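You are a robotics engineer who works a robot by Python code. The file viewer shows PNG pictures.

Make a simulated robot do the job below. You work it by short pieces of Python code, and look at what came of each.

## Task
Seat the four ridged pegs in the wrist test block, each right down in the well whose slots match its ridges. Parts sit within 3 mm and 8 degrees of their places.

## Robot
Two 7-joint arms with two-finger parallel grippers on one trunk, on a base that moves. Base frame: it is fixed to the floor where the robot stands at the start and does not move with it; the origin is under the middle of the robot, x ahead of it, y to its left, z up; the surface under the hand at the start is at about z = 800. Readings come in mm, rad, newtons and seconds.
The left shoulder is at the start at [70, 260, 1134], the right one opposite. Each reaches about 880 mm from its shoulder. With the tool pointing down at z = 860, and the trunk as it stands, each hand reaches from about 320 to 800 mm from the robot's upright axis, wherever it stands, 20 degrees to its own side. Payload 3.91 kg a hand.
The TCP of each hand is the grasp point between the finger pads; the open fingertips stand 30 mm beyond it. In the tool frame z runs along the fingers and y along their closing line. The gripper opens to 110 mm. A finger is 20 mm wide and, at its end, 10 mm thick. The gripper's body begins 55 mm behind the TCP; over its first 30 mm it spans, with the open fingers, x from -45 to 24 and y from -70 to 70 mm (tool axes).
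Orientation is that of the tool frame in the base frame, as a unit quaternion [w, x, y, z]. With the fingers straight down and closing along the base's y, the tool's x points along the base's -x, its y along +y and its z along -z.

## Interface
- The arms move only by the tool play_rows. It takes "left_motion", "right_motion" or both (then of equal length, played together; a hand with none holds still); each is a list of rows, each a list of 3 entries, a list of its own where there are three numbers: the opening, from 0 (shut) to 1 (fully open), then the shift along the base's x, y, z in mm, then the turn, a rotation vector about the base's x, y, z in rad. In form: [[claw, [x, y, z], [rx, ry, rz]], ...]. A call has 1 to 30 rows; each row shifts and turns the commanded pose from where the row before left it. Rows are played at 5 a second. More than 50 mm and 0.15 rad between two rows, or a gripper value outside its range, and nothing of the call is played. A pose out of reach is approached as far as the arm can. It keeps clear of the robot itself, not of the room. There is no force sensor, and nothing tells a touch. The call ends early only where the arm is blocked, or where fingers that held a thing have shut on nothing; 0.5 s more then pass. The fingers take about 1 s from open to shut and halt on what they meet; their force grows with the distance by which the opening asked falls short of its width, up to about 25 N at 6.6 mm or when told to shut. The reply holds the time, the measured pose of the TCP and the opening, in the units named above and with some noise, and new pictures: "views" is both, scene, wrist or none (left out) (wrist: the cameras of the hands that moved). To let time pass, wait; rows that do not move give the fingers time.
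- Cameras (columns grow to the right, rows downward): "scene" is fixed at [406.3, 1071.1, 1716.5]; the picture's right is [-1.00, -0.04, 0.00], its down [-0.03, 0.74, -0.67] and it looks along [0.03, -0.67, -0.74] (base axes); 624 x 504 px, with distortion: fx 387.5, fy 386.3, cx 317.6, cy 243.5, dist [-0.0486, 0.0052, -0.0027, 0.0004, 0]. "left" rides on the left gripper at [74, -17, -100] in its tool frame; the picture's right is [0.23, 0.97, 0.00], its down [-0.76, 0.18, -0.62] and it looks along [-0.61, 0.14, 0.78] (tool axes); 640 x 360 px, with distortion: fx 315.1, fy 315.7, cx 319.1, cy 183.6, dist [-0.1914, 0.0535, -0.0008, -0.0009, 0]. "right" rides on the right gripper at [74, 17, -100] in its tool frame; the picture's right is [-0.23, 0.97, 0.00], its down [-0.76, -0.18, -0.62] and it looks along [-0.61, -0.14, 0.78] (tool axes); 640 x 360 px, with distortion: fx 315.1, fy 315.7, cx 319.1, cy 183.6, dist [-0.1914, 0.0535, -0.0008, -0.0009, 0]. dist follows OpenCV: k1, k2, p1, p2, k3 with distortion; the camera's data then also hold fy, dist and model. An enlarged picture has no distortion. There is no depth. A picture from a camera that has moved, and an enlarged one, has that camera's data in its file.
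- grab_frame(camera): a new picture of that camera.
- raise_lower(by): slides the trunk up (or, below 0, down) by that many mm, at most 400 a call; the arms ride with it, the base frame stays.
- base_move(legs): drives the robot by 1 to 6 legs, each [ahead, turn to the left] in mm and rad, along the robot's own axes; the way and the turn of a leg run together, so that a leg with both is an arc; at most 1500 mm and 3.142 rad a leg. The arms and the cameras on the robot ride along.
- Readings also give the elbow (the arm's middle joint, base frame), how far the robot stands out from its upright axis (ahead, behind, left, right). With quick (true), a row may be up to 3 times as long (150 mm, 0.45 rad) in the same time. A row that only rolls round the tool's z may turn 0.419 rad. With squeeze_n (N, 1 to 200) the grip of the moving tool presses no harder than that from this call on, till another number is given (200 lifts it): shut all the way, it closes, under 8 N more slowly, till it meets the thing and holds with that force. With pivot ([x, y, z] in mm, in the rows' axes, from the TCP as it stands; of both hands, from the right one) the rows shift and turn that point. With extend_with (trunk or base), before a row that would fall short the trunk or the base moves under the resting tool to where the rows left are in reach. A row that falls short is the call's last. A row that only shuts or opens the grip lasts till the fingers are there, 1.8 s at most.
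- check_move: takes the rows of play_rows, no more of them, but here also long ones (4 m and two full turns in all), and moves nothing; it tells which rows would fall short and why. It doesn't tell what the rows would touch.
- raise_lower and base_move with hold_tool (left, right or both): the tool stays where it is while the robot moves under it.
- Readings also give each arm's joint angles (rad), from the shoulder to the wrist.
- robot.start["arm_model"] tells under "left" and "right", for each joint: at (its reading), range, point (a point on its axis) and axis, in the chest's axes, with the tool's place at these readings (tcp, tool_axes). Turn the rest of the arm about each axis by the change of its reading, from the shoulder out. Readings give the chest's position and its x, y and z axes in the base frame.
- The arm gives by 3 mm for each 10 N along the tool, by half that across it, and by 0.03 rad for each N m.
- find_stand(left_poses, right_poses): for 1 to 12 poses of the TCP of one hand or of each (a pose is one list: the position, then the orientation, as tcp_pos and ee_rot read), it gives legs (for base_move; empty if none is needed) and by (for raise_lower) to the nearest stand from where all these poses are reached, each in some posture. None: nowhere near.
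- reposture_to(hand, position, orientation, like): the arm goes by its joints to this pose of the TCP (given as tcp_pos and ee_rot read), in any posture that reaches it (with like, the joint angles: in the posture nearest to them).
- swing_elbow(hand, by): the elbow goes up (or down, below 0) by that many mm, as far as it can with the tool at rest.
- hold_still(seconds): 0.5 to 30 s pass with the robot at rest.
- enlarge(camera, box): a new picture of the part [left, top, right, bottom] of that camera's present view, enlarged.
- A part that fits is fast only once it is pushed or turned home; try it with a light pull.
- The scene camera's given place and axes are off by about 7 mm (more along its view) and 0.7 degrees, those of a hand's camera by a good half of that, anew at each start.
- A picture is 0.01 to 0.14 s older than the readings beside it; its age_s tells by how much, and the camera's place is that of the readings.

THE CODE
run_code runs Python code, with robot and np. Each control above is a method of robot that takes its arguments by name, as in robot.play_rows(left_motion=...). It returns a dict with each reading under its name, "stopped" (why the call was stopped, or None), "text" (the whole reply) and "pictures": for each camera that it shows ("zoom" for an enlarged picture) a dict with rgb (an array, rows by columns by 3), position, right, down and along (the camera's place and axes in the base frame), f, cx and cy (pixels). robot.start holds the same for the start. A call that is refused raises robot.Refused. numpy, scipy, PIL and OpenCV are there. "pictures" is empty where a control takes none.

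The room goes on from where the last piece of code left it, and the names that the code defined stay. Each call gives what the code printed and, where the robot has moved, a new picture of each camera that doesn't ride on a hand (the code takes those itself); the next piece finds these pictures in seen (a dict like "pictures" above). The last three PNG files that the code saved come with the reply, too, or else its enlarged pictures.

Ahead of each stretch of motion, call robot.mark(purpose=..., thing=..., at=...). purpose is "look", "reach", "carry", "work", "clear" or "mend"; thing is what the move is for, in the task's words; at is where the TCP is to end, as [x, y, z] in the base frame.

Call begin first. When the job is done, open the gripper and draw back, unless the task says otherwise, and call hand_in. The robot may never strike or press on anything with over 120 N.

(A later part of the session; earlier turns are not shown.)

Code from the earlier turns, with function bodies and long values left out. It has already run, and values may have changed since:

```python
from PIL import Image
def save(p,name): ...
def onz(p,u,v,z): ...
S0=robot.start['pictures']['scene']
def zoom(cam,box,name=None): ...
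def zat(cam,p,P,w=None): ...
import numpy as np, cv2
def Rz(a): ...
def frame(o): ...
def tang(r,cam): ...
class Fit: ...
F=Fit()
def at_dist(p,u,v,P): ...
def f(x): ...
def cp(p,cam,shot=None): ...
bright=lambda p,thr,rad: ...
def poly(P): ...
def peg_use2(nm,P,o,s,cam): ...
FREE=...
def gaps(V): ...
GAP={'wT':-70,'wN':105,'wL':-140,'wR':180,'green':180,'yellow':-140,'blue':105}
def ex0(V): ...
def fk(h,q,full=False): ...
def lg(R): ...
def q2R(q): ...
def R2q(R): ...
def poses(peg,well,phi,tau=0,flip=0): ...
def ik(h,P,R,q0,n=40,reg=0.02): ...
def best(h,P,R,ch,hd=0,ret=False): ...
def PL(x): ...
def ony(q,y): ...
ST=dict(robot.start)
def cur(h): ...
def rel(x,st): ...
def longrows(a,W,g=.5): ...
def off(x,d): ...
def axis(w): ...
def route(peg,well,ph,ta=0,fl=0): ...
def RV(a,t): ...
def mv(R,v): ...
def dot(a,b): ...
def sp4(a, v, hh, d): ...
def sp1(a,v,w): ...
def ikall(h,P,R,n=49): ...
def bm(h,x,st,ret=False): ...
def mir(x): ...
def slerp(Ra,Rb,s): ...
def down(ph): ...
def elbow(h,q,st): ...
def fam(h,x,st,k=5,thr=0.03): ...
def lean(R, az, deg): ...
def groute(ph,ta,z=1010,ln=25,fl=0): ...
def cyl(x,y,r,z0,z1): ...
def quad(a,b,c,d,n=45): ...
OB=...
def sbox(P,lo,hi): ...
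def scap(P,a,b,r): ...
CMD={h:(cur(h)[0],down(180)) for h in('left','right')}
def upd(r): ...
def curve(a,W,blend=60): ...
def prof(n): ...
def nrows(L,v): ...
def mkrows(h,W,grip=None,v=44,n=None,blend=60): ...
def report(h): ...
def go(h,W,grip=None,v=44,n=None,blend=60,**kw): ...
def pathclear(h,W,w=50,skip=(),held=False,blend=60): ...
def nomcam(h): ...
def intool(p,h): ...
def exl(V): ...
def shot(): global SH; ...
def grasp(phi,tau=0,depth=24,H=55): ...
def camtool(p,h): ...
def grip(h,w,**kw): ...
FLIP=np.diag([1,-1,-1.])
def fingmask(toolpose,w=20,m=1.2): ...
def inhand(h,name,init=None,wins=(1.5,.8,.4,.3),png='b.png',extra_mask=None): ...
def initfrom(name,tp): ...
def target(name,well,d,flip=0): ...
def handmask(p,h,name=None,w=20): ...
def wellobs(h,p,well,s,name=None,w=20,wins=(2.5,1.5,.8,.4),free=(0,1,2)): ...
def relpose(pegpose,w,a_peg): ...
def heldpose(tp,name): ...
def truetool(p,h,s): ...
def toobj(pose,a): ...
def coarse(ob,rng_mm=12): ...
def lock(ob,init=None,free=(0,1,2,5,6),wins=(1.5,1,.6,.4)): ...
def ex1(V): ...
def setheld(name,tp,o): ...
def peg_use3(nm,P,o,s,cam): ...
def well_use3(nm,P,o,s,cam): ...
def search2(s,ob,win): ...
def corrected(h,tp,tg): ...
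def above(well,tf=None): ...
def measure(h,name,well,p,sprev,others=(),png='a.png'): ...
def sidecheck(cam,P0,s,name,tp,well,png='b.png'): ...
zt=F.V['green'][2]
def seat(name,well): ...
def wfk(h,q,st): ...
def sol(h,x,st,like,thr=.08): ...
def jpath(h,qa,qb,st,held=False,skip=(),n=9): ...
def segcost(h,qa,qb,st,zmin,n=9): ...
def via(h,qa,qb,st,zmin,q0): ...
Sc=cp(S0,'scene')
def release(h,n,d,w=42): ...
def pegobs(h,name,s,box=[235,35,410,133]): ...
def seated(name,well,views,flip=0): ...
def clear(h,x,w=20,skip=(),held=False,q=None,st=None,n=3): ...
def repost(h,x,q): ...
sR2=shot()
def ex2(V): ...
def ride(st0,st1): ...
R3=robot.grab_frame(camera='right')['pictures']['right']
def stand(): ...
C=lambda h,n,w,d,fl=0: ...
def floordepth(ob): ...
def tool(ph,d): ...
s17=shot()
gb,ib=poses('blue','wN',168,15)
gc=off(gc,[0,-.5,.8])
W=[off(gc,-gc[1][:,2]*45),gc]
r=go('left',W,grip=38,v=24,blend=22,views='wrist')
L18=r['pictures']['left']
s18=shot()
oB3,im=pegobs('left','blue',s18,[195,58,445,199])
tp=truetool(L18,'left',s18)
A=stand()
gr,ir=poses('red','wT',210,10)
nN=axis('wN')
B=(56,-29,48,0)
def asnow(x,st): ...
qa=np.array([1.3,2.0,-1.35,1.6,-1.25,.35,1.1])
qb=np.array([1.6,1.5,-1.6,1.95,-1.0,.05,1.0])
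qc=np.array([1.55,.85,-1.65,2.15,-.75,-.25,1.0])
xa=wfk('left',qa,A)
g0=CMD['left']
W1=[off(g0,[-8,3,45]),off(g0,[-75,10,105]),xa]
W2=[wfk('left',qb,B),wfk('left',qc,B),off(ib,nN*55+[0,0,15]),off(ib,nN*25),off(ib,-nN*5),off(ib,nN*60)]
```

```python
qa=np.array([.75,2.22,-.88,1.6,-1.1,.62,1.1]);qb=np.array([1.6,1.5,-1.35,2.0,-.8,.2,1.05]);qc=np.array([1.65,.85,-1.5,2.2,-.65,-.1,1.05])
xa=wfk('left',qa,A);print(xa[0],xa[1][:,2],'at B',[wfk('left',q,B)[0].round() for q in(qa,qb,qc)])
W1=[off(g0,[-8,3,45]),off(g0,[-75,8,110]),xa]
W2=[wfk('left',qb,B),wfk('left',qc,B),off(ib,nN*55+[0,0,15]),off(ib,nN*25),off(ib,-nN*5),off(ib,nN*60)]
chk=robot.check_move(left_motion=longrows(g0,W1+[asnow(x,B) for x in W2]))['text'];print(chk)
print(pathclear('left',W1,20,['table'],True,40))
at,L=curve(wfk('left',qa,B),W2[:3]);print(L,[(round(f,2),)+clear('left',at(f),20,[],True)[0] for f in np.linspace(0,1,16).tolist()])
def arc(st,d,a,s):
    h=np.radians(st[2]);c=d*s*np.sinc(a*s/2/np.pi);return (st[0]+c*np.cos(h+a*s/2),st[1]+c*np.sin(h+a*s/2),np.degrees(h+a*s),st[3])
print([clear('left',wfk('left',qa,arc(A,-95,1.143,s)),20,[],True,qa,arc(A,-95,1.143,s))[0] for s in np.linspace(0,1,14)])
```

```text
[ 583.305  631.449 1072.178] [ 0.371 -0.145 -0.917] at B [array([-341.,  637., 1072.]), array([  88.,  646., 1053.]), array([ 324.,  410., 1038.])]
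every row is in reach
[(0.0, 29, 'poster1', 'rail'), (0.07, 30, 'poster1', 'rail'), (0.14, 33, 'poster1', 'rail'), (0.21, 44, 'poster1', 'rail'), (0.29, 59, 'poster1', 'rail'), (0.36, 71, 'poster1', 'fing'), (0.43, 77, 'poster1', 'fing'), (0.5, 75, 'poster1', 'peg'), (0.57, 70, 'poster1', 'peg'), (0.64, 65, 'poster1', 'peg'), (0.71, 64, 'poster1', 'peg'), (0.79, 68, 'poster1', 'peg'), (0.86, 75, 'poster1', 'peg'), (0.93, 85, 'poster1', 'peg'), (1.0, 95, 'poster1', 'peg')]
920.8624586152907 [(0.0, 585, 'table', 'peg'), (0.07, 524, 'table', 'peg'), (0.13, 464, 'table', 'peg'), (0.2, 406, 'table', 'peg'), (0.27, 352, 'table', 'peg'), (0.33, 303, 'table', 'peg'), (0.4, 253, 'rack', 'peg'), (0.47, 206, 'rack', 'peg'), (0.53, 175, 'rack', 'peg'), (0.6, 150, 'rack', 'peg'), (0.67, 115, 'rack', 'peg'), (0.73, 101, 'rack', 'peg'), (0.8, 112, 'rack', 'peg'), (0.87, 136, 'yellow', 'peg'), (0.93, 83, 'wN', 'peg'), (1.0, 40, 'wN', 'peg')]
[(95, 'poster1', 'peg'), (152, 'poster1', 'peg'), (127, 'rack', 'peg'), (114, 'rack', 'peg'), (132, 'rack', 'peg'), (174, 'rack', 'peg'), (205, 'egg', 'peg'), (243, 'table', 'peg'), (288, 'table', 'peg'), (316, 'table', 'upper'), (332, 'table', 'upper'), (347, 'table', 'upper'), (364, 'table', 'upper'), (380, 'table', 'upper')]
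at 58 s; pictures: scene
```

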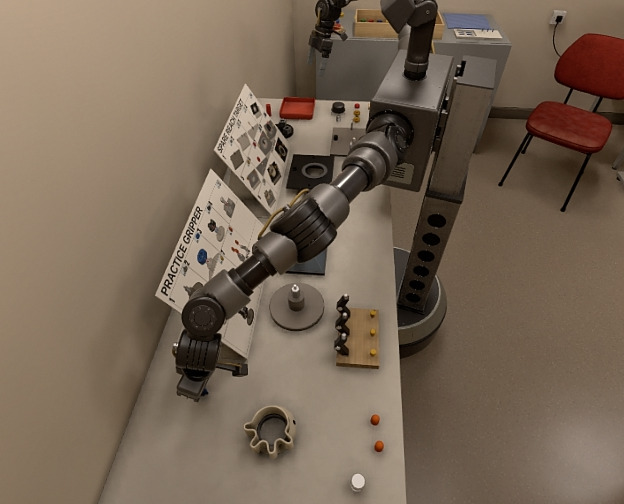

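```python
robot.mark(purpose='carry',thing='blue ridged peg',at=xa[0].tolist())
r=go('left',W1,blend=40,views='wrist')
BOX={'left':[195,58,445,199],'right':[195,58,445,199]}
def inhand(h,name,init=None,wins=(1.5,.8,.4,.3),png='b.png',extra_mask=None):
    z=zoom(h,BOX[h]);k='h_'+name
    if init is not None:F.V[k]=np.array(init,float)
    fm=fingmask((np.zeros(3),FLIP));ob=dict(p=intool(z,h),cam=h,obj=k,kind='peg',ref=(np.zeros(3),FLIP),mask=fm if extra_mask is None else (lambda *a:fm(*a)&extra_mask(*a)));GAP[k]=GAP[name]
    F.solve({k:None},[ob],wins=wins,extra=gaps)
    if png:F.show([ob],png,600)
    return ob
F.V['h_blue'][1]-=.8;ohb=inhand('left','blue',wins=(1,.6,.4,.3),png=None)
sR3=shot();del FREE[sR3];F.V[sR3]=F.V[sR2].copy()
z=zoom('right',[197,108,304,168]);o3=dict(p=z,cam='right',obj='red',kind='peg',shot=sR3);lock(o3)
F.prior[sR3]=(F.V[sR2].copy(),np.array([4,4,4,.15,.15,.15]));F.solve({sR3:None},[o3],wins=(-10,.5),quiet=True);tp=truetool(z,'right',sR3);CMD['right']=cur('right');print(tp[0]-CMD['right'][0])
gr,ir=poses('red','wT',210,10);gc=corrected('right',tp,gr)
W=[off(gc,-gc[1][:,2]*105+[-15,0,0]),off(gc,-gc[1][:,2]*48)];print(min(pathclear('right',W,60,['table','red'],blend=35),key=lambda c:c[1]))
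robot.mark(purpose='reach',thing='red ridged peg',at=gc[0].tolist())
r=go('right',W,grip=42,blend=35,views='wrist');R4=r['pictures']['right'];save(R4,'a.png')
sR4=shot();F.prior[sR4]=(np.zeros(6),np.array([4,4,4,.4,.4,.4]));oR4,im=pegobs('right','red',sR4,[232,28,410,128])
Image.fromarray(np.hstack([F.draw(ohb),im])).save('b.png')
```

```text
left t 60.5 tcp [ 582.1  631.6 1071.7] err [-1.2   0.15 -0.48] [-0.15  0.21 -0.11] grip 18.4 q [0.82, 2.176, -0.836, 1.573, -1.232, 0.578, 1.047] chest [142.6, -6.3, 1135.4] stopped None
h_blue [  10.62    0.79  -57.47    0.09  -12.98 -106.5    -1.49] sd [0.1  0.05 0.34 0.13 0.32 0.2  0.18]
[('h_blue', 150, 0.08)]
lock red [ 708.72 -524.34  804.26    0.      0.    -37.96 -107.96] [-0.45 -1.21  2.34  0.    0.    0.33  0.33] 171
[ 0.188 -0.447 -1.237]
(1.0, 50, 'tray', 'fing')
right t 62.8 tcp [ 696.5 -529.5  909.3] err [-2.45 -1.09 -1.84] [-0.05  0.27 -0.3 ] grip 42.3 q [1.85, 0.452, -2.206, 1.028, -1.061, 0.511, 1.407] chest [142.5, -6.3, 1135.4] stopped None
lock red [ 708.76 -522.98  802.21    0.      0.    -37.83 -107.84] [-0.41  0.15  0.29  0.    0.    0.46  0.45] 231
at 63 s; pictures: scene, a.png, b.png
```

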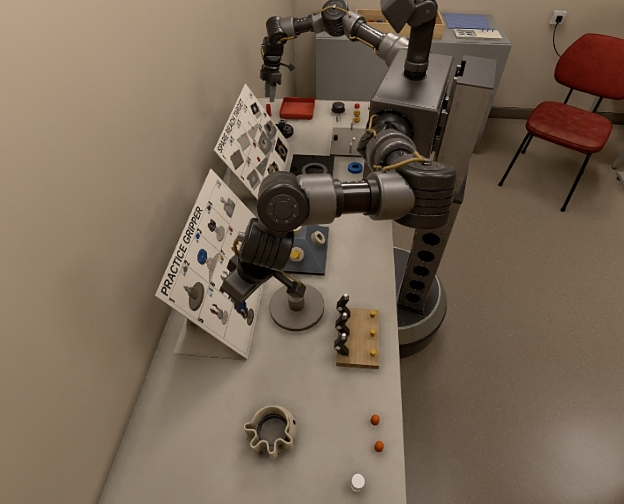

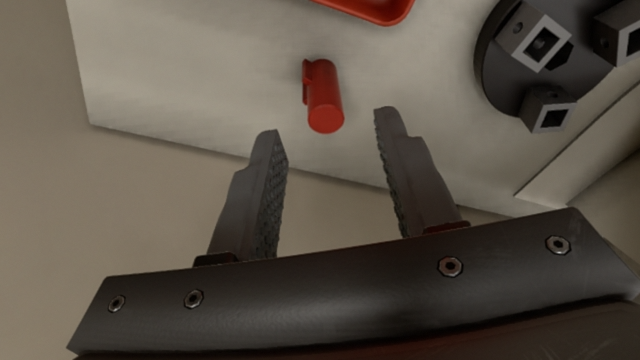

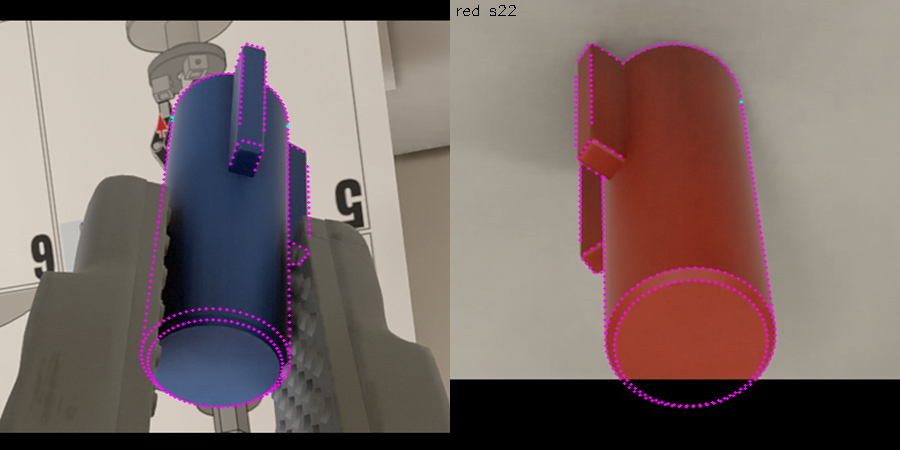

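```python
F.obs.append(oR4);F.solve(FREE,wins=(-10,-2,.4,.3),extra=ex2,quiet=True)
for k in('left','right','peg','well','red',sR4):print(k,F.V[k].round(2))
tp=truetool(R4,'right',sR4);gr,ir=poses('red','wT',210,10);print(tp[0]-CMD['right'][0])
r=go('right',[corrected('right',tp,gr)],grip=38,v=20,views='wrist');R5=r['pictures']['right'];save(R5,'a.png')
sR5=shot();del FREE[sR5];F.V[sR5]=F.V[sR4].copy();oR5,im=pegobs('right','red',sR5,[195,58,445,199])
tp=truetool(R5,'right',sR5);setheld('red',tp,oR5['fit']);preR=F.V['h_red'].copy();print(preR,'grip point',frame(preR)[0]+frame(preR)[1][:,2]*43)
lock(oB3,wins=(1.5,1,.6,.4,.3));setheld('blue',truetool(L18,'left',s18),oB3['fit']);preB=F.V['h_blue'].copy();print('pre',preB)
F.prior['h_blue']=(preB,np.array([.1,1,.1,1,.1,1,1]));inhand('left','blue',wins=(1,.6),png=None);del F.prior['h_blue'];ohb=inhand('left','blue',wins=(.3,.3),png=None)
Image.fromarray(np.hstack([F.draw(ohb,700),cv2.resize(im,(700,700))])).save('b.png')
```

```text
left [-2.11 -1.64 13.87  0.18 -0.24  0.18]
right [-4.21  0.52  1.9  -0.09  0.06  0.24]
peg [ 9.92  0.98 54.89  1.83 14.79 25.58  0.12]
well [20.98  1.03 10.37  1.03  2.48 15.66 18.01]
red [ 709.   -523.1   801.95    0.      0.    -37.92 -107.93]
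s22 [-0.13  0.32  0.84 -0.15  0.02 -0.03]
[-2.046  0.242 -1.799]
right t 64.1 tcp [ 707.6 -524.3  862.7] err [-0.74  0.6  -1.77] [-0.02  0.21 -0.3 ] grip 39.4 q [1.752, 0.414, -2.201, 0.946, -1.009, 0.492, 1.395] chest [142.7, -6.1, 1135.4] stopped None
lock red [ 709.15 -523.14  800.7     0.      0.    -38.33 -108.34] [ 0.15 -0.04 -1.25  0.    0.   -0.41 -0.4 ] 269
[  8.791  -0.61  -61.624  -0.042  -9.741 111.787  41.782] grip point [  1.515  -0.579 -19.244]
lock blue [701.2  735.81 801.3    0.     0.    60.62 165.64] [-1.63  1.1  -0.62  0.    0.   -0.49 -0.54] 262
pre [  10.349    1.299  -59.661    0.24   -14.82  -107.248   -2.228]
h_blue [  10.18    0.56  -59.49    0.45  -14.9  -106.6    -1.58] sd [0.05 0.04 0.08 0.14 0.09 0.19 0.18]
[('h_blue', 128, 0.11)]
h_blue [  10.27    0.56  -59.14    0.26  -14.77 -106.67   -1.65] sd [0.08 0.05 0.19 0.08 0.11 0.19 0.18]
[('h_blue', 157, 0.06)]
at 64 s; pictures: scene, a.png, b.png
```

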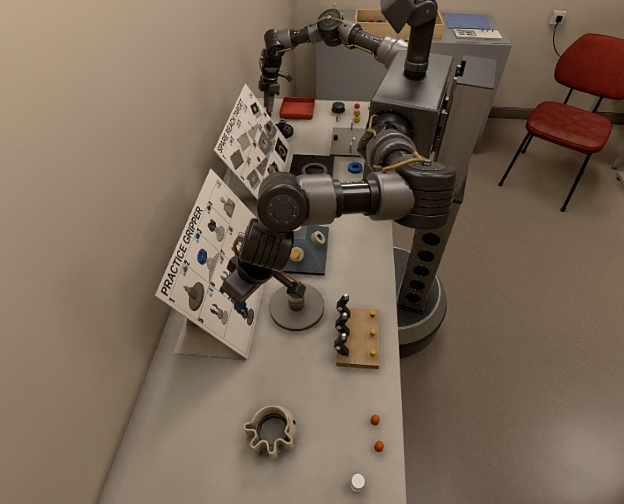

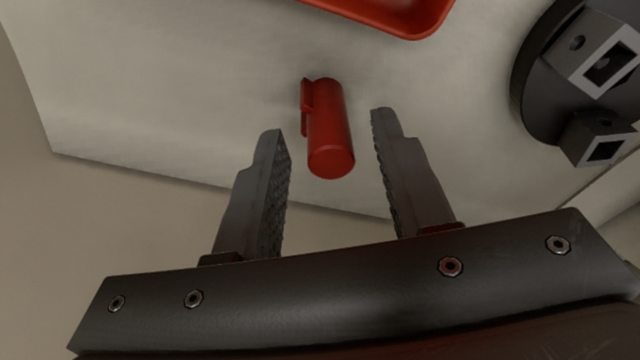

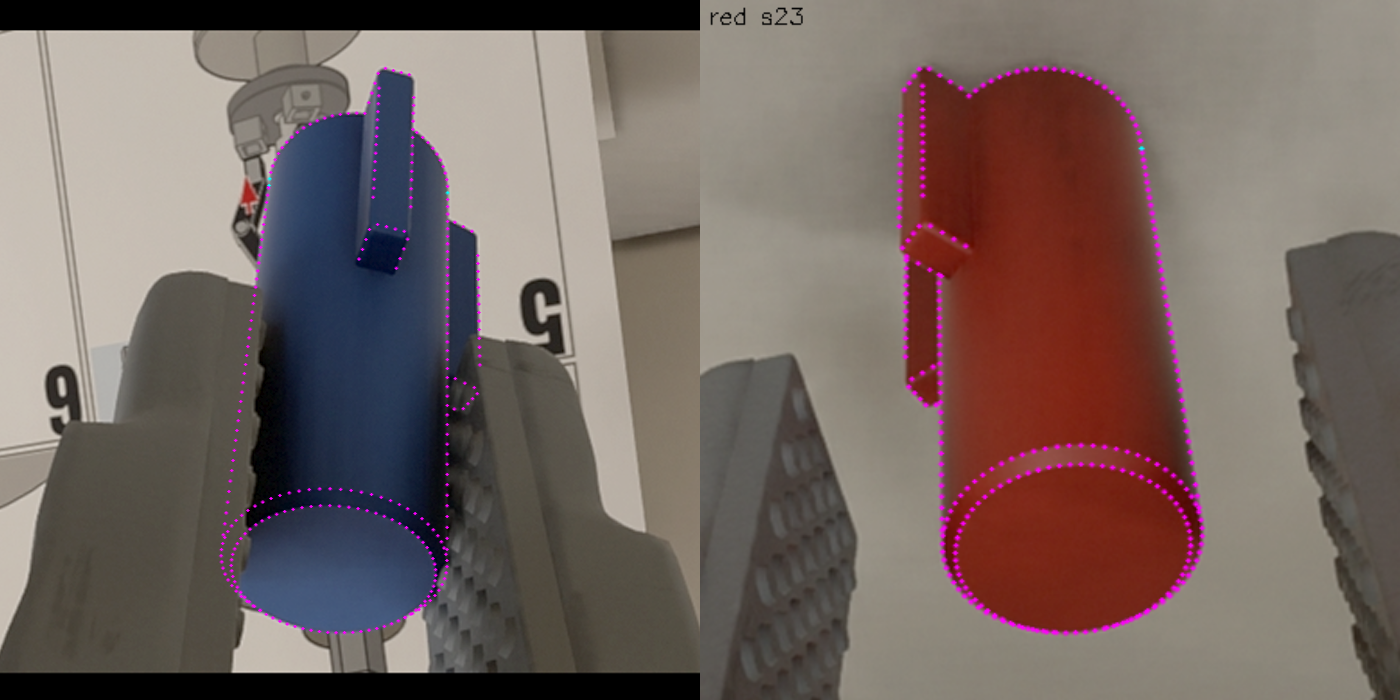

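```python
grip('right',0);del OB['red'];A=stand()
OB['poster2']=np.vstack([quad([608,148,802],[588,-280,802],[737,-290,1072],[757,138,1072]),quad([588,-280,802],[777,-288,802],[680,-285,960],[680,-285,960],20)])
OB['blk']=cyl(*onz(cp(R3,'right',sR3),361,100,zt+10)[:2],48,802,860)
ir=target('red','wT',-18);g0=CMD['right'];print(rel(ir,B)[0])
def fromrel(P,R,st): Bm=Rz(np.radians(st[2]));return Bm@np.array(P,float)+[st[0],st[1],st[3]],Bm@R
for P in([450,-230,1030],[430,-200,1030]):
    xs=fromrel(P,rel(ir,B)[1],A);Wr1=[off(g0,[-5,-3,50]),off(g0,[-50,0,140]),xs];Wr2=[target('red','wT',50),target('red','wT',-24),target('red','wT',70)]
    print(xs[0],robot.check_move(right_motion=longrows(g0,Wr1+[asnow(x,B) for x in Wr2]))['text'],min(pathclear('right',Wr1,20,['table'],True,40)[2:],key=lambda c:c[1]))
    q=sol('right',xs,A,[2.1,.3,-2.1,2,-1.1,.5,-.3]);print(q,[clear('right',wfk('right',q,arc(A,-95,1.143,s)),20,[],True,q,arc(A,-95,1.143,s))[0] for s in np.linspace(0,1,12)])
```

```text
right t 64.9 tcp [ 707.4 -524.1  862.5] err [-0.94  0.8  -1.97] [-0.04 -0.15 -0.32] grip 18.6 q [1.754, 0.424, -2.194, 0.962, -1.002, 0.478, 1.4] chest [142.7, -6.1, 1135.4] stopped None
[ 530.788 -148.295  939.141]
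[ 503.047 -360.431 1030.4  ] every row is in reach (0.36, 89, 'blk', 'peg')
[ 2.313  0.45  -2.158  1.981 -1.208  0.661 -0.574] [(129, 'poster2', 'cam'), (87, 'poster2', 'cam'), (68, 'poster2', 'cam'), (59, 'poster2', 'cam'), (55, 'poster2', 'cam'), (55, 'poster2', 'cam'), (59, 'poster2', 'cam'), (67, 'poster2', 'cam'), (82, 'poster2', 'cam'), (102, 'poster2', 'cam'), (106, 'green', 'peg'), (81, 'green', 'peg')]
[ 492.961 -325.815 1030.4  ] every row is in reach (0.43, 86, 'blk', 'peg')
[ 2.305  0.415 -2.09   2.048 -1.178  0.66  -0.438] [(123, 'poster2', 'cam'), (95, 'poster2', 'cam'), (83, 'poster2', 'cam'), (75, 'poster2', 'cam'), (72, 'poster2', 'cam'), (74, 'poster2', 'cam'), (81, 'poster2', 'cam'), (93, 'poster2', 'cam'), (110, 'poster2', 'cam'), (124, 'green', 'peg'), (95, 'green', 'peg'), (78, 'green', 'peg')]
at 65 s; pictures: scene
```

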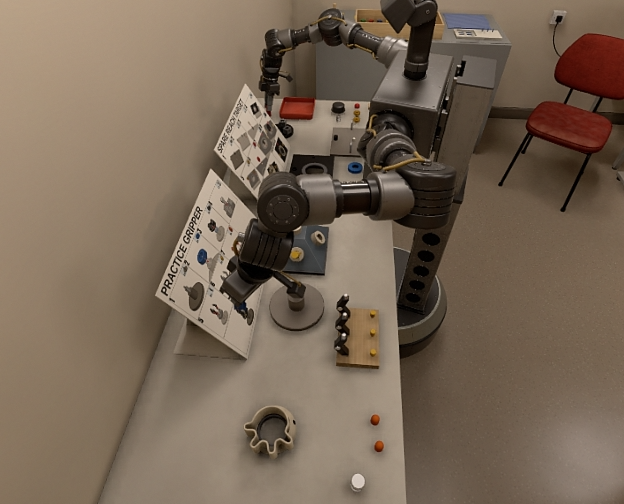

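```python
robot.mark(purpose='carry',thing='red ridged peg',at=ir[0].tolist())
r=go('right',Wr1,blend=40,views='wrist')
F.prior['h_red']=(preR,np.array([.1,1,.1,1,.1,1,1]));inhand('right','red',wins=(1,.6),png=None);del F.prior['h_red'];ohr=inhand('right','red',wins=(.3,.3),png='b.png')
if r and not r['stopped'] and ST['right_grip_width']>15:
    r=upd(robot.base_move(legs=[[-95,1.143]]));print(r['text']);B=stand()
    for h in CMD: CMD[h]=cur(h)
    R6=robot.grab_frame(camera='right')['pictures']['right'];save(R6,'a.png')
```

```text
right t 70.5 tcp [ 490.4 -325.7 1031. ] err [-2.56  0.11  0.6 ] [-0.16  0.1  -0.29] grip 18.6 q [2.363, 0.389, -2.175, 2.061, -1.086, 0.679, -0.415] chest [142.7, -6.2, 1134.8] stopped None
h_red [  8.88  -0.26 -61.56  -0.46  -9.85 111.83  41.83] sd [0.05 0.05 0.09 0.15 0.09 0.26 0.24]
[('h_red', 118, 0.11)]
h_red [  9.21  -0.21 -61.18  -0.13 -10.24 112.28  42.27] sd [0.08 0.04 0.17 0.06 0.09 0.26 0.25]
[('h_red', 171, 0.05)]
t: 74.2
left_tcp_pos: [-359.7, 622.4, 1072.7]
left_ee_rot: [0.18, -0.294, 0.934, 0.094]
left_grip_width: 18.4
left_joint angles: [0.819, 2.176, -0.836, 1.571, -1.232, 0.578, 1.045]
left_elbow: [-427.4, 300.1, 1281.9]
right_tcp_pos: [486.7, 164.7, 1031.1]
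right_ee_rot: [0.052, 0.805, 0.588, -0.069]
right_grip_width: 18.6
right_joint angles: [2.361, 0.391, -2.175, 2.059, -1.089, 0.679, -0.415]
right_elbow: [564.7, -21.6, 1377.0]
trunk travel left (down, up): [-644.0, 296.0]
robot x, y, heading: [58.7, -31.6, 0.869]
stands out: [543.0, 284.0, 805.0, 455.0]
chest position: [57.3, -31.1, 1134.9]
chest axes: [[0.6474, 0.7621, 0.0001], [-0.7621, 0.6474, -0.0003], [-0.0003, 0.0001, 1.0]]
at 74 s; pictures: scene, b.png, a.png
```

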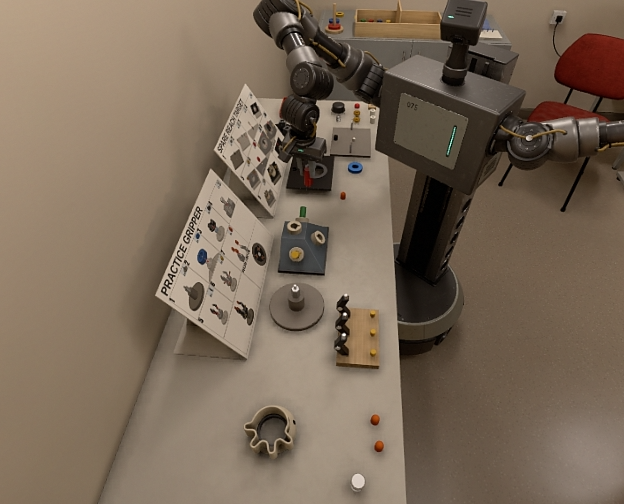

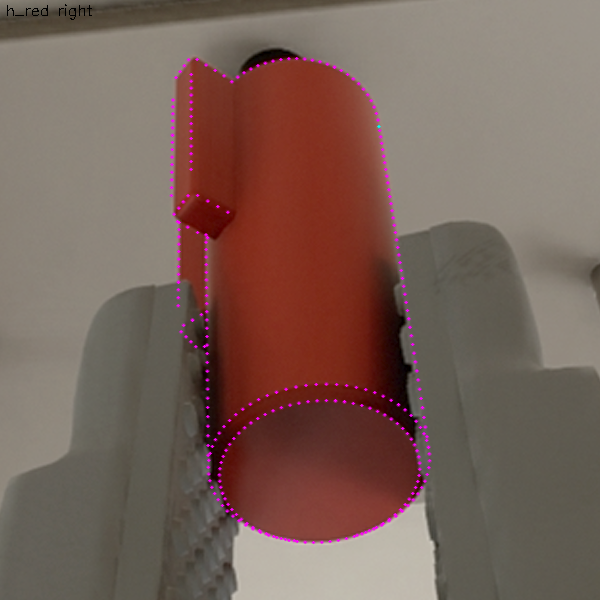

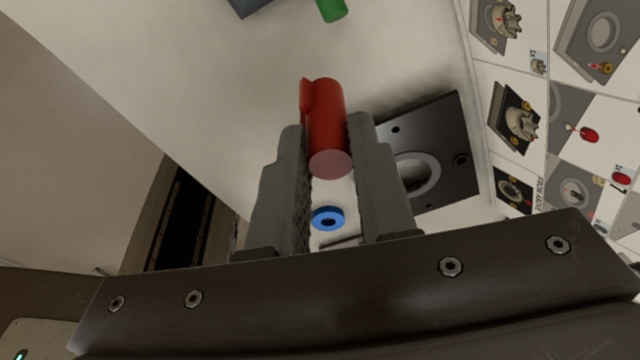

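```python
sR6=shot();del FREE[sR6];tp=truetool(R6,'right',sR6);hp=heldpose(tp,'red');F.V['tmp']=toobj(hp,F.V['h_red'][5:]);GAP['tmp']=-70
z=zat('scene',Sc,hp[0]+[0,0,20]);ob=dict(p=z,cam='scene',obj='tmp',kind='peg',mask=fingmask(tp));lock(ob,free=(0,1,2));e=ob['fit'][:3]-hp[0]
v_=hp[0]-Sc['position'];v_/=np.linalg.norm(v_);e-=v_*(e@v_);print(e)
assert np.linalg.norm(e)<10
tp=off(tp,e)
W=[off(C('right','red','wT',62),[-5,-12,0]),C('right','red','wT',25)];print(pathclear('right',W,20,['table'],True,20)[::2])
r=go('right',W,v=30,blend=20,views='wrist');R7=r['pictures']['right'];save(R7,'c.png')
sR7=shot();F.prior[sR7]=(np.zeros(6),np.array([6,6,6,.6,.6,.6]))
O=[wellobs('right',R7,w,sR7,'red',wins=(1.5,1,.6,.4),free=range(7)) for w in('wT','wN')]
F.obs+=[o for o,_ in O];F.solve(FREE,wins=(-30,-3,.4,.3),extra=ex2,quiet=True)
for k in('right','peg','well','wT','wN',sR7):print(k,F.V[k].round(2))
oh=inhand('right','red',wins=(.3,.3),png=None)
tp=truetool(R7,'right',sR7);print('true-cmd',tp[0]-CMD['right'][0],np.degrees(lg(tp[1]@CMD['right'][1].T)));print(relpose(heldpose(tp,'red'),F.V['wT'],F.V['h_red'][5]))
F.show([o for o,_ in O]+[oh],'a.png');sidecheck('scene',S0,None,'red',tp,'wT')
```

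```text
lock tmp [485.04 169.33 975.14   0.31  -0.44 184.54 114.53] [-0.62  4.68  6.21  0.    0.    0.    0.  ] 142
[-0.108 -1.173  1.425]
[(0.0, 78, 'green', 'peg'), (0.14, 74, 'green', 'peg'), (0.29, 73, 'green', 'peg'), (0.43, 68, 'wT', 'peg'), (0.57, 59, 'wT', 'peg'), (0.71, 49, 'wT', 'peg'), (0.86, 34, 'wT', 'peg'), (1.0, 17, 'wT', 'peg')]
right t 75.9 tcp [523.7 266.5 980.9] err [0.71 0.57 0.26] [ 0.16 -0.23  0.06] grip 18.6 q [2.145, 0.195, -2.232, 1.604, -1.138, 0.691, -0.634] chest [57.5, -30.9, 1135.1] stopped None
lock wT [521.23 265.01 895.67  -0.21  -0.   182.65 112.65] [-0.1   0.67  0.75 -0.18  0.01 -0.07 -0.06] 200
lock wN [443.88 275.09 860.26  -1.98 -44.92  17.63 122.63] [-0.09  0.52  0.49 -0.08  0.01  0.   -0.  ] 134
right [-4.2   0.53  1.91 -0.09  0.06  0.24]
peg [ 9.92  0.98 54.89  1.83 14.79 25.59  0.12]
well [20.99  1.03 10.37  1.03  2.48 15.66 18.01]
wT [521.33 264.38 894.93  -0.03  -0.01 182.72 112.71]
wN [443.97 274.59 859.76  -1.88 -44.92  17.64 122.64]
s25 [ 0.71  0.08  0.8  -0.08  0.07  0.09]
h_red [  9.29  -0.24 -60.91  -0.08 -10.11 112.51  42.51] sd [0.08 0.05 0.17 0.07 0.09 0.28 0.27]
[('h_red', 160, 0.05)]
true-cmd [-1.342 -0.281  1.127] [ 0.21  -0.164 -0.019]
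(array([-0.04, -0.25, 25.25]), array([-0.01, -0.04]), np.float64(0.26))
side view REL [-0.33 -0.56 25.51] [-0.01 -0.04] -0.49 140
at 76 s; pictures: scene, c.png, a.png, b.png
```

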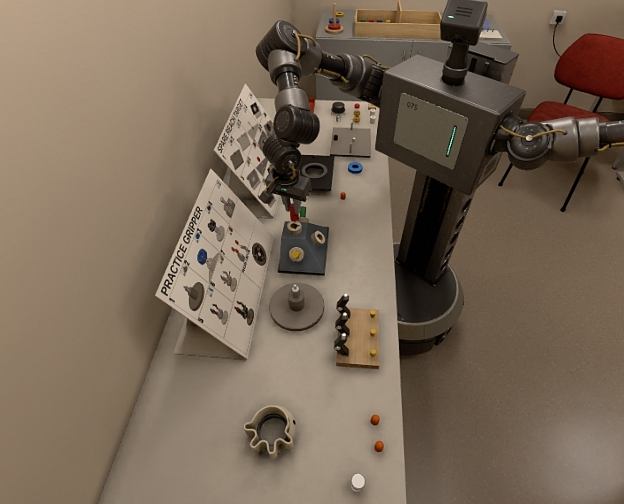

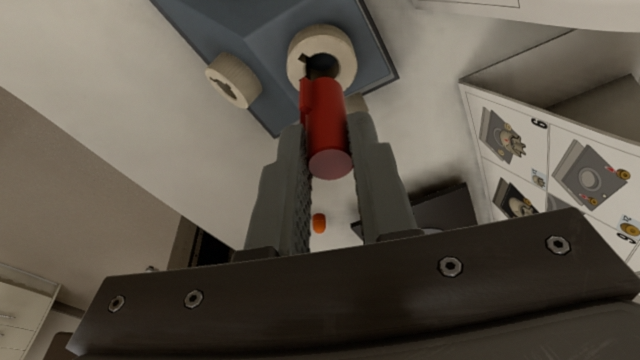

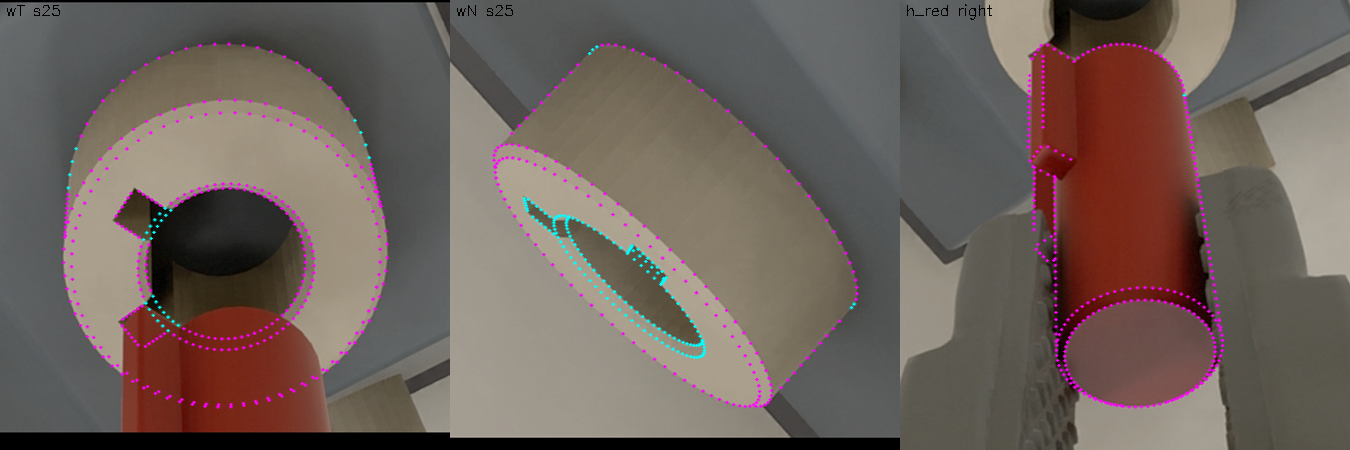

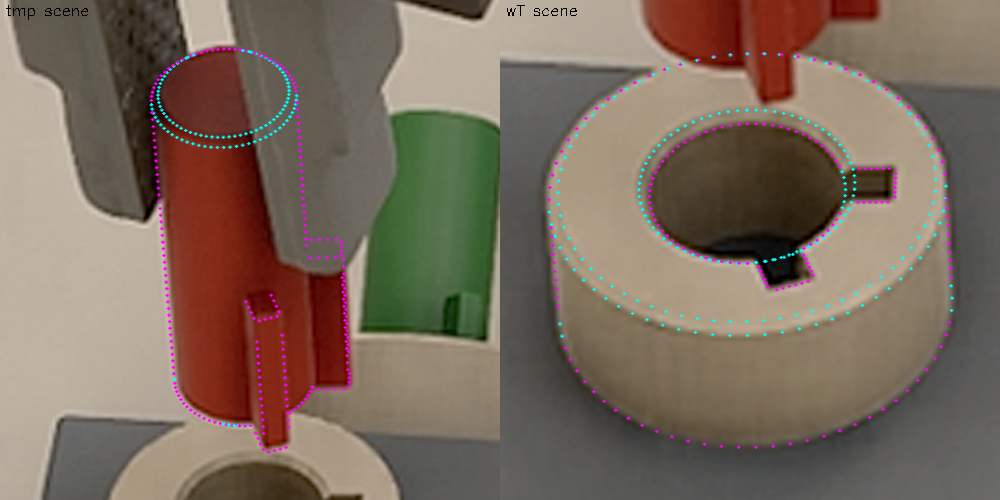

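```python
r=go('right',[off(C('right','red','wT',3),[.15,.15,0])],v=10,views='wrist');R8=r['pictures']['right']
tp,sR8=measure('right','red','wT',R8,sR7,('wN',));sidecheck('scene',S0,None,'red',tp,'wT')
```

```text
right t 77.0 tcp [522.9 266.8 957.6] err [-0.3   0.44 -0.8 ] [ 0.05 -0.1  -0.26] grip 18.6 q [2.1, 0.199, -2.232, 1.607, -1.122, 0.649, -0.611] chest [57.6, -30.8, 1135.1] stopped None
lock wT [522.65 265.32 894.61  -0.03  -0.01 182.72 112.71] [ 1.32  0.93 -0.32  0.    0.    0.    0.  ] 84
lock wN [445.15 275.33 859.07  -1.88 -44.92  17.64 122.64] [ 1.18  0.74 -0.69  0.    0.    0.    0.  ] 87
h_red [  9.37  -0.26 -60.86  -0.1  -10.16 112.54  42.54] sd [0.07 0.04 0.15 0.06 0.08 0.22 0.21]
[('h_red', 170, 0.05)]
in-hand change [ 0.07 -0.03  0.05 -0.02 -0.05  0.02  0.03] npts [124, 133]
REL foot [0.13 0.09 2.39] [ 0.04 -0.05] -0.19  true-cmd [-1.34 -0.42  0.48]
side view REL [-0.13 -0.04  2.47] [ 0.04 -0.05] -0.81 137
at 77 s; pictures: scene, a.png, b.png
```

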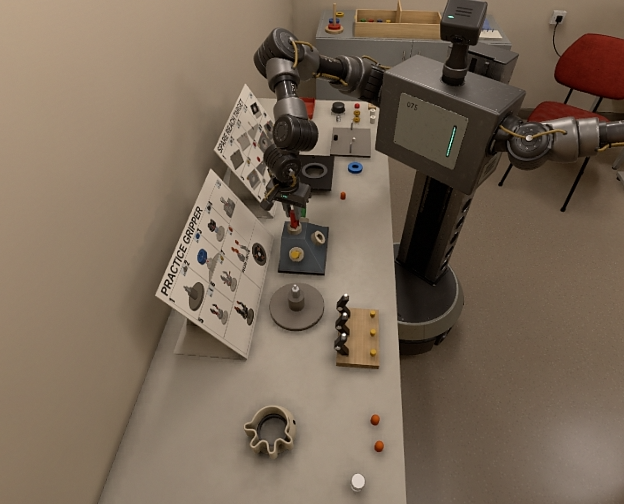

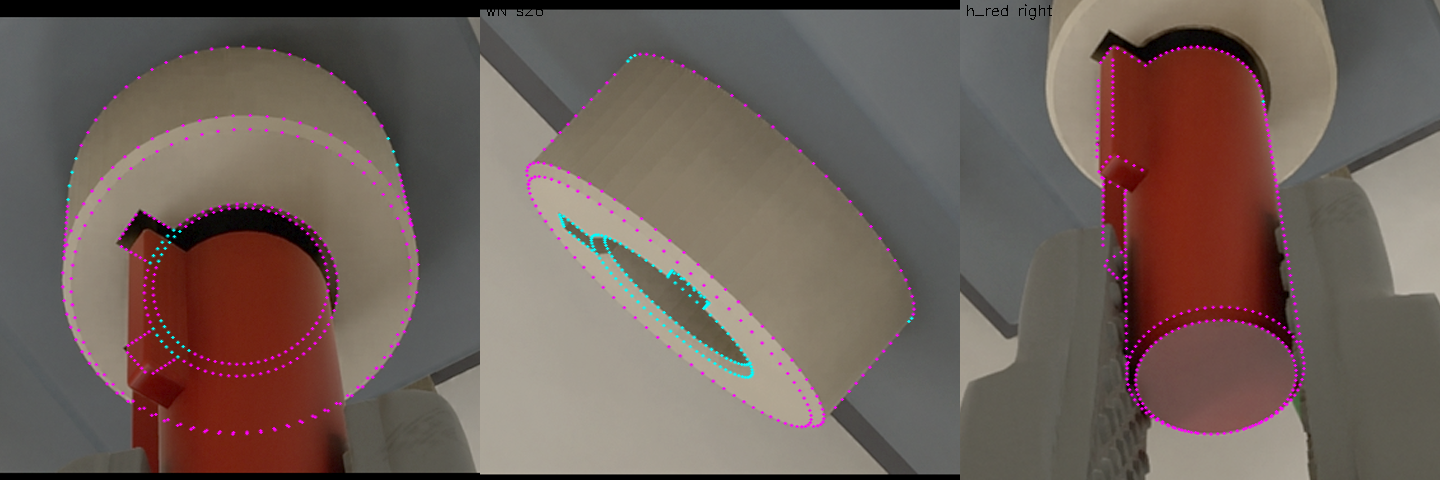

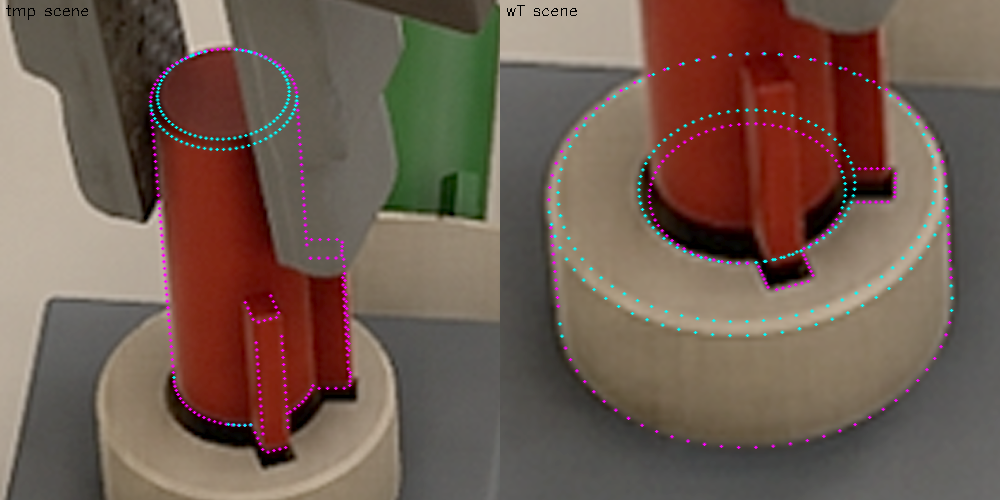

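```python
home=off(C('right','red','wT',-18),[.1,.05,0]);nT=axis('wT')
robot.mark(purpose='work',thing='red ridged peg',at=home[0].tolist())
r=go('right',[off(home,-nT*2.5)],v=4,views='wrist');R9=r['pictures']['right']
tp,sR9=measure('right','red','wT',R9,sR8,('wN',));sidecheck('scene',S0,None,'red',tp,'wT')
```

```text
right t 78.9 tcp [523.1 266.  938.7] err [-0.03 -0.36  3.2 ] [ 0.25 -0.2   0.07] grip 18.6 q [2.063, 0.202, -2.234, 1.618, -1.103, 0.602, -0.602] chest [57.2, -30.9, 1135.3] stopped None
lock wT [520.46 264.1  894.78  -0.03  -0.01 182.72 112.71] [-0.86 -0.29 -0.15  0.    0.    0.    0.  ] 51
lock wN [443.14 274.39 859.92  -1.88 -44.92  17.64 122.64] [-0.82 -0.2   0.16  0.    0.    0.    0.  ] 82
h_red [  9.53  -0.2  -60.72  -0.01 -10.24 112.4   42.4 ] sd [0.19 0.12 0.21 0.13 0.14 0.31 0.3 ]
[('h_red', 96, 0.05)]
in-hand change [ 0.16  0.06  0.14  0.09 -0.07 -0.13 -0.14] npts [111, 130]
REL foot [ -0.05   0.17 -17.4 ] [-0.05 -0.41] 0.1  true-cmd [-1.62 -0.82  3.48]
side view REL [  0.1    0.1  -17.33] [-0.05 -0.41] 0.04 21
at 79 s; pictures: scene, a.png, b.png
```

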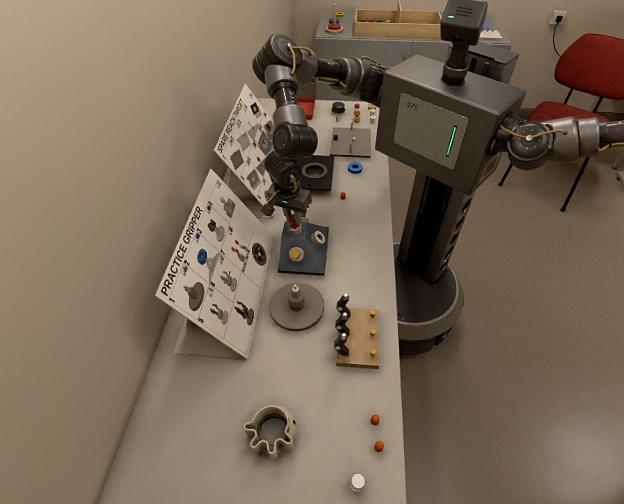

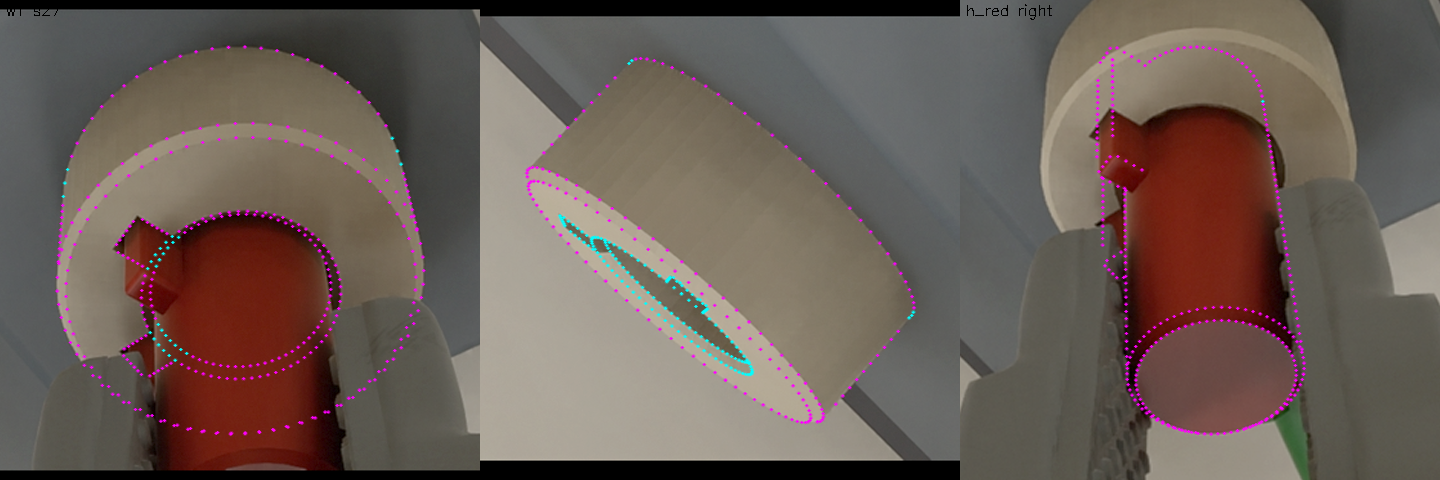

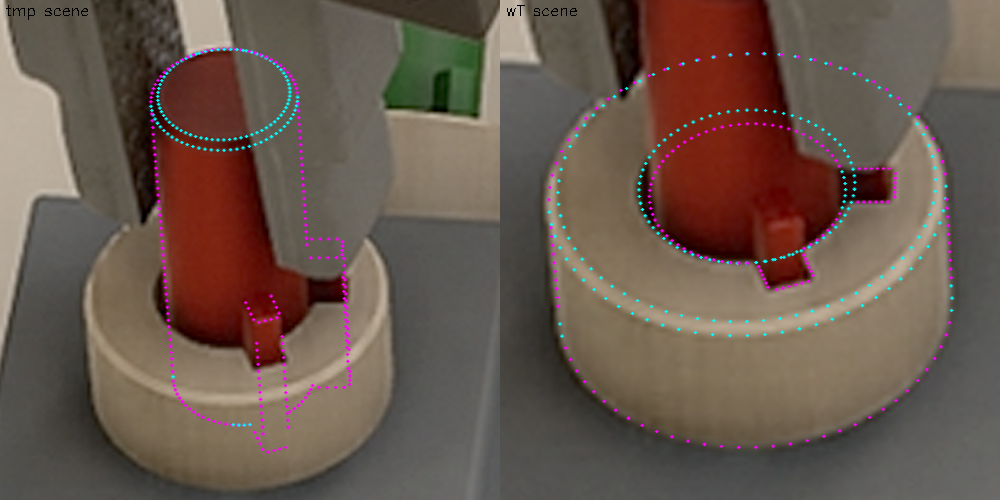

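```python
seat('red','wT');W=[off(home,[0,0,75]),(np.array([500,70,1040.]),home[1])]
print(min(pathclear('right',W,42,['table','wT'],blend=35)[3:],key=lambda c:c[1]),robot.check_move(right_motion=longrows(CMD['right'],W))['text'])
robot.mark(purpose='clear',thing='red ridged peg',at=W[-1][0].tolist())
release('right',nT,2.6);r=go('right',W,blend=35,v=40)
Image.fromarray(np.hstack(seated('red','wT',[('scene',S0,None)]))).save('a.png')
B=stand();nN=axis('wN')
W2=[wfk('left',qb,B),wfk('left',qc,B),off(target('blue','wN',55),[0,5,10]),target('blue','wN',28)]
print(robot.check_move(left_motion=longrows(CMD['left'],W2+[target('blue','wN',-24),target('blue','wN',50)]))['text'],len(mkrows('left',W2)[0]),pathclear('left',W2,20,[],True))
x=target('blue','wN',-18);print(clear('left',x,42,['wN']));fam('left',x,B)
P_,R_=rel(x,B);Q,mg=ikall('left',P_-[0,0,1135],R_);print([(elbow('left',q,B).round().tolist(),clear('left',x,42,['wN','block','wT','wL','wR','red','green','yellow'],q=q,st=B,n=9)[0]) for q in Q[mg>0][::5]])
```

```text
(0.21, 31, 'red', 'fing') every row is in reach
right t 79.6 tcp [523.  266.3 938.5] err [-0.13 -0.06  0.4 ] [-0.23 -0.13 -0.02] grip 41.8 q [2.061, 0.195, -2.238, 1.609, -1.108, 0.611, -0.607] chest [57.4, -30.8, 1135.1] stopped None
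right t 82.1 tcp [ 500.    71.2 1040.1] err [0.  1.2 0.1] [-0.16 -0.22 -0.01] grip 41.8 q [2.447, 0.637, -2.136, 2.314, -1.194, 0.674, -0.384] chest [57.5, -30.8, 1134.8] stopped None
red in wT foot, tilt, turn: [ -0.18  -0.37 -18.13] [ 0.2  -0.47] 0.05
every row is in reach 25 [(0.0, 602, 'table', 'peg'), (0.07, 534, 'table', 'peg'), (0.14, 469, 'table', 'peg'), (0.21, 405, 'table', 'peg'), (0.29, 345, 'table', 'peg'), (0.36, 292, 'table', 'peg'), (0.43, 236, 'rack', 'peg'), (0.5, 191, 'rack', 'peg'), (0.57, 162, 'rack', 'peg'), (0.64, 126, 'rack', 'peg'), (0.71, 104, 'rack', 'peg'), (0.79, 113, 'rack', 'peg'), (0.86, 131, 'wN', 'peg'), (0.93, 76, 'wN', 'peg'), (1.0, 20, 'wN', 'peg')]
[(28, 'block', 'fing'), (45, 'table', 'fing'), (47, 'wT', 'fing')]
     [ 0.97  0.31 -1.09  2.05 -1.   -0.65  0.76] 0.46 [ 38. 486. 937.]
     [ 1.44  0.36 -1.77  2.07 -0.42 -0.57  0.93] 0.44 [  57.  534. 1082.]
     [ 1.86  0.12 -2.43  2.07  0.18 -0.56  1.12] 0.14 [ 126.  487. 1222.]
     [ 0.37 -0.35 -0.61  2.02  1.39 -1.92 -2.48] 0.05 [114. 210. 818.]
[([116.0, 189.0, 820.0], (25, 'table', 'fore')), ([57.0, 413.0, 867.0], (45, 'table', 'fing')), ([40.0, 471.0, 918.0], (45, 'table', 'fing')), ([39.0, 514.0, 987.0], (45, 'table', 'fing')), ([53.0, 533.0, 1066.0], (45, 'table', 'fing')), ([80.0, 527.0, 1144.0], (45, 'table', 'fing')), ([117.0, 496.0, 1211.0], (45, 'table', 'fing'))]
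at 82 s; pictures: scene, a.png
```

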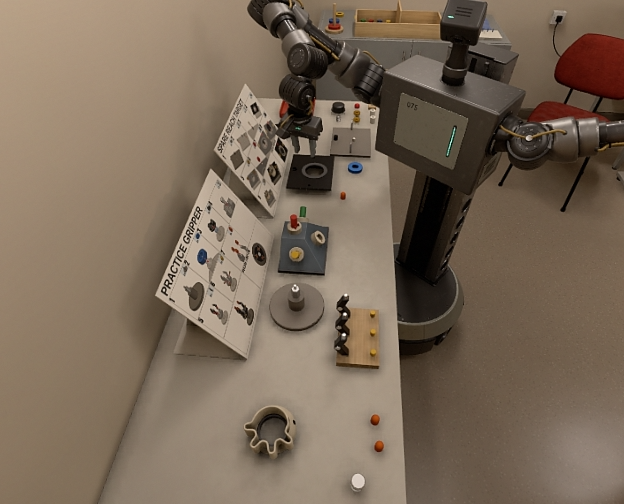

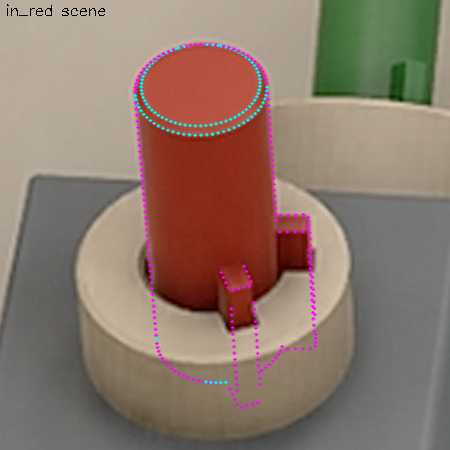

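```python
robot.mark(purpose='carry',thing='blue ridged peg',at=target('blue','wN',-18)[0].tolist())
r=go('left',W2,views='wrist');L19=r['pictures']['left'];save(L19,'c.png');print(ST['left_elbow'])
if not r['stopped']:
    s19=shot();F.prior[s19]=(np.zeros(6),np.array([6,6,6,.6,.6,.6]))
    O=[wellobs('left',L19,'wN',s19,'blue',wins=(1.5,1,.6,.4),free=range(7))]
    F.obs+=[o for o,_ in O];F.solve(FREE,wins=(-30,-3,.4,.3),extra=ex2,quiet=True)
    for k in('left','peg','well','wN',s19):print(k,F.V[k].round(2))
    oh=inhand('left','blue',wins=(.3,.3),png=None)
    tp=truetool(L19,'left',s19);print('true-cmd',tp[0]-CMD['left'][0],np.degrees(lg(tp[1]@CMD['left'][1].T)));print(relpose(heldpose(tp,'blue'),F.V['wN'],F.V['h_blue'][5]))
    F.show([o for o,_ in O]+[oh],'a.png',600);sidecheck('scene',S0,None,'blue',tp,'wN')
```

```text
left t 87.6 tcp [380.  279.4 918.2] err [-0.15 -2.16 -1.68] [0.02 0.16 0.06] grip 18.4 q [1.094, 0.377, -1.143, 2.201, -1.052, -0.635, 0.988] chest [57.8, -31.2, 1135.0] stopped None
[30.8, 511.7, 978.5]
lock wN [442.33 276.06 857.45  -1.79 -44.83  17.54 122.53] [-1.64  1.47 -2.31  0.09  0.09 -0.1  -0.11] 250
left [-2.11 -1.68 14.01  0.18 -0.24  0.18]
peg [ 9.92  0.98 54.89  1.83 14.78 25.59  0.13]
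well [20.98  1.03 10.37  1.04  2.48 15.66 18.01]
wN [443.98 274.62 859.61  -1.88 -44.92  17.64 122.63]
s28 [ 0.51  1.75  1.87  0.13 -0.09  0.04]
h_blue [  10.22    0.44  -59.17    0.06  -14.65 -106.03   -1.01] sd [0.07 0.04 0.18 0.07 0.1  0.19 0.17]
[('h_blue', 180, 0.06)]
true-cmd [ 0.914 -2.798  0.73 ] [0.035 0.074 0.184]
(array([ 1.28, -2.65, 27.86]), array([-0.16, -0.17]), np.float64(0.77))
side view REL [ 1.59 -2.76 27.69] [-0.16 -0.17] 0.88 101
at 88 s; pictures: scene, c.png, a.png, b.png
```

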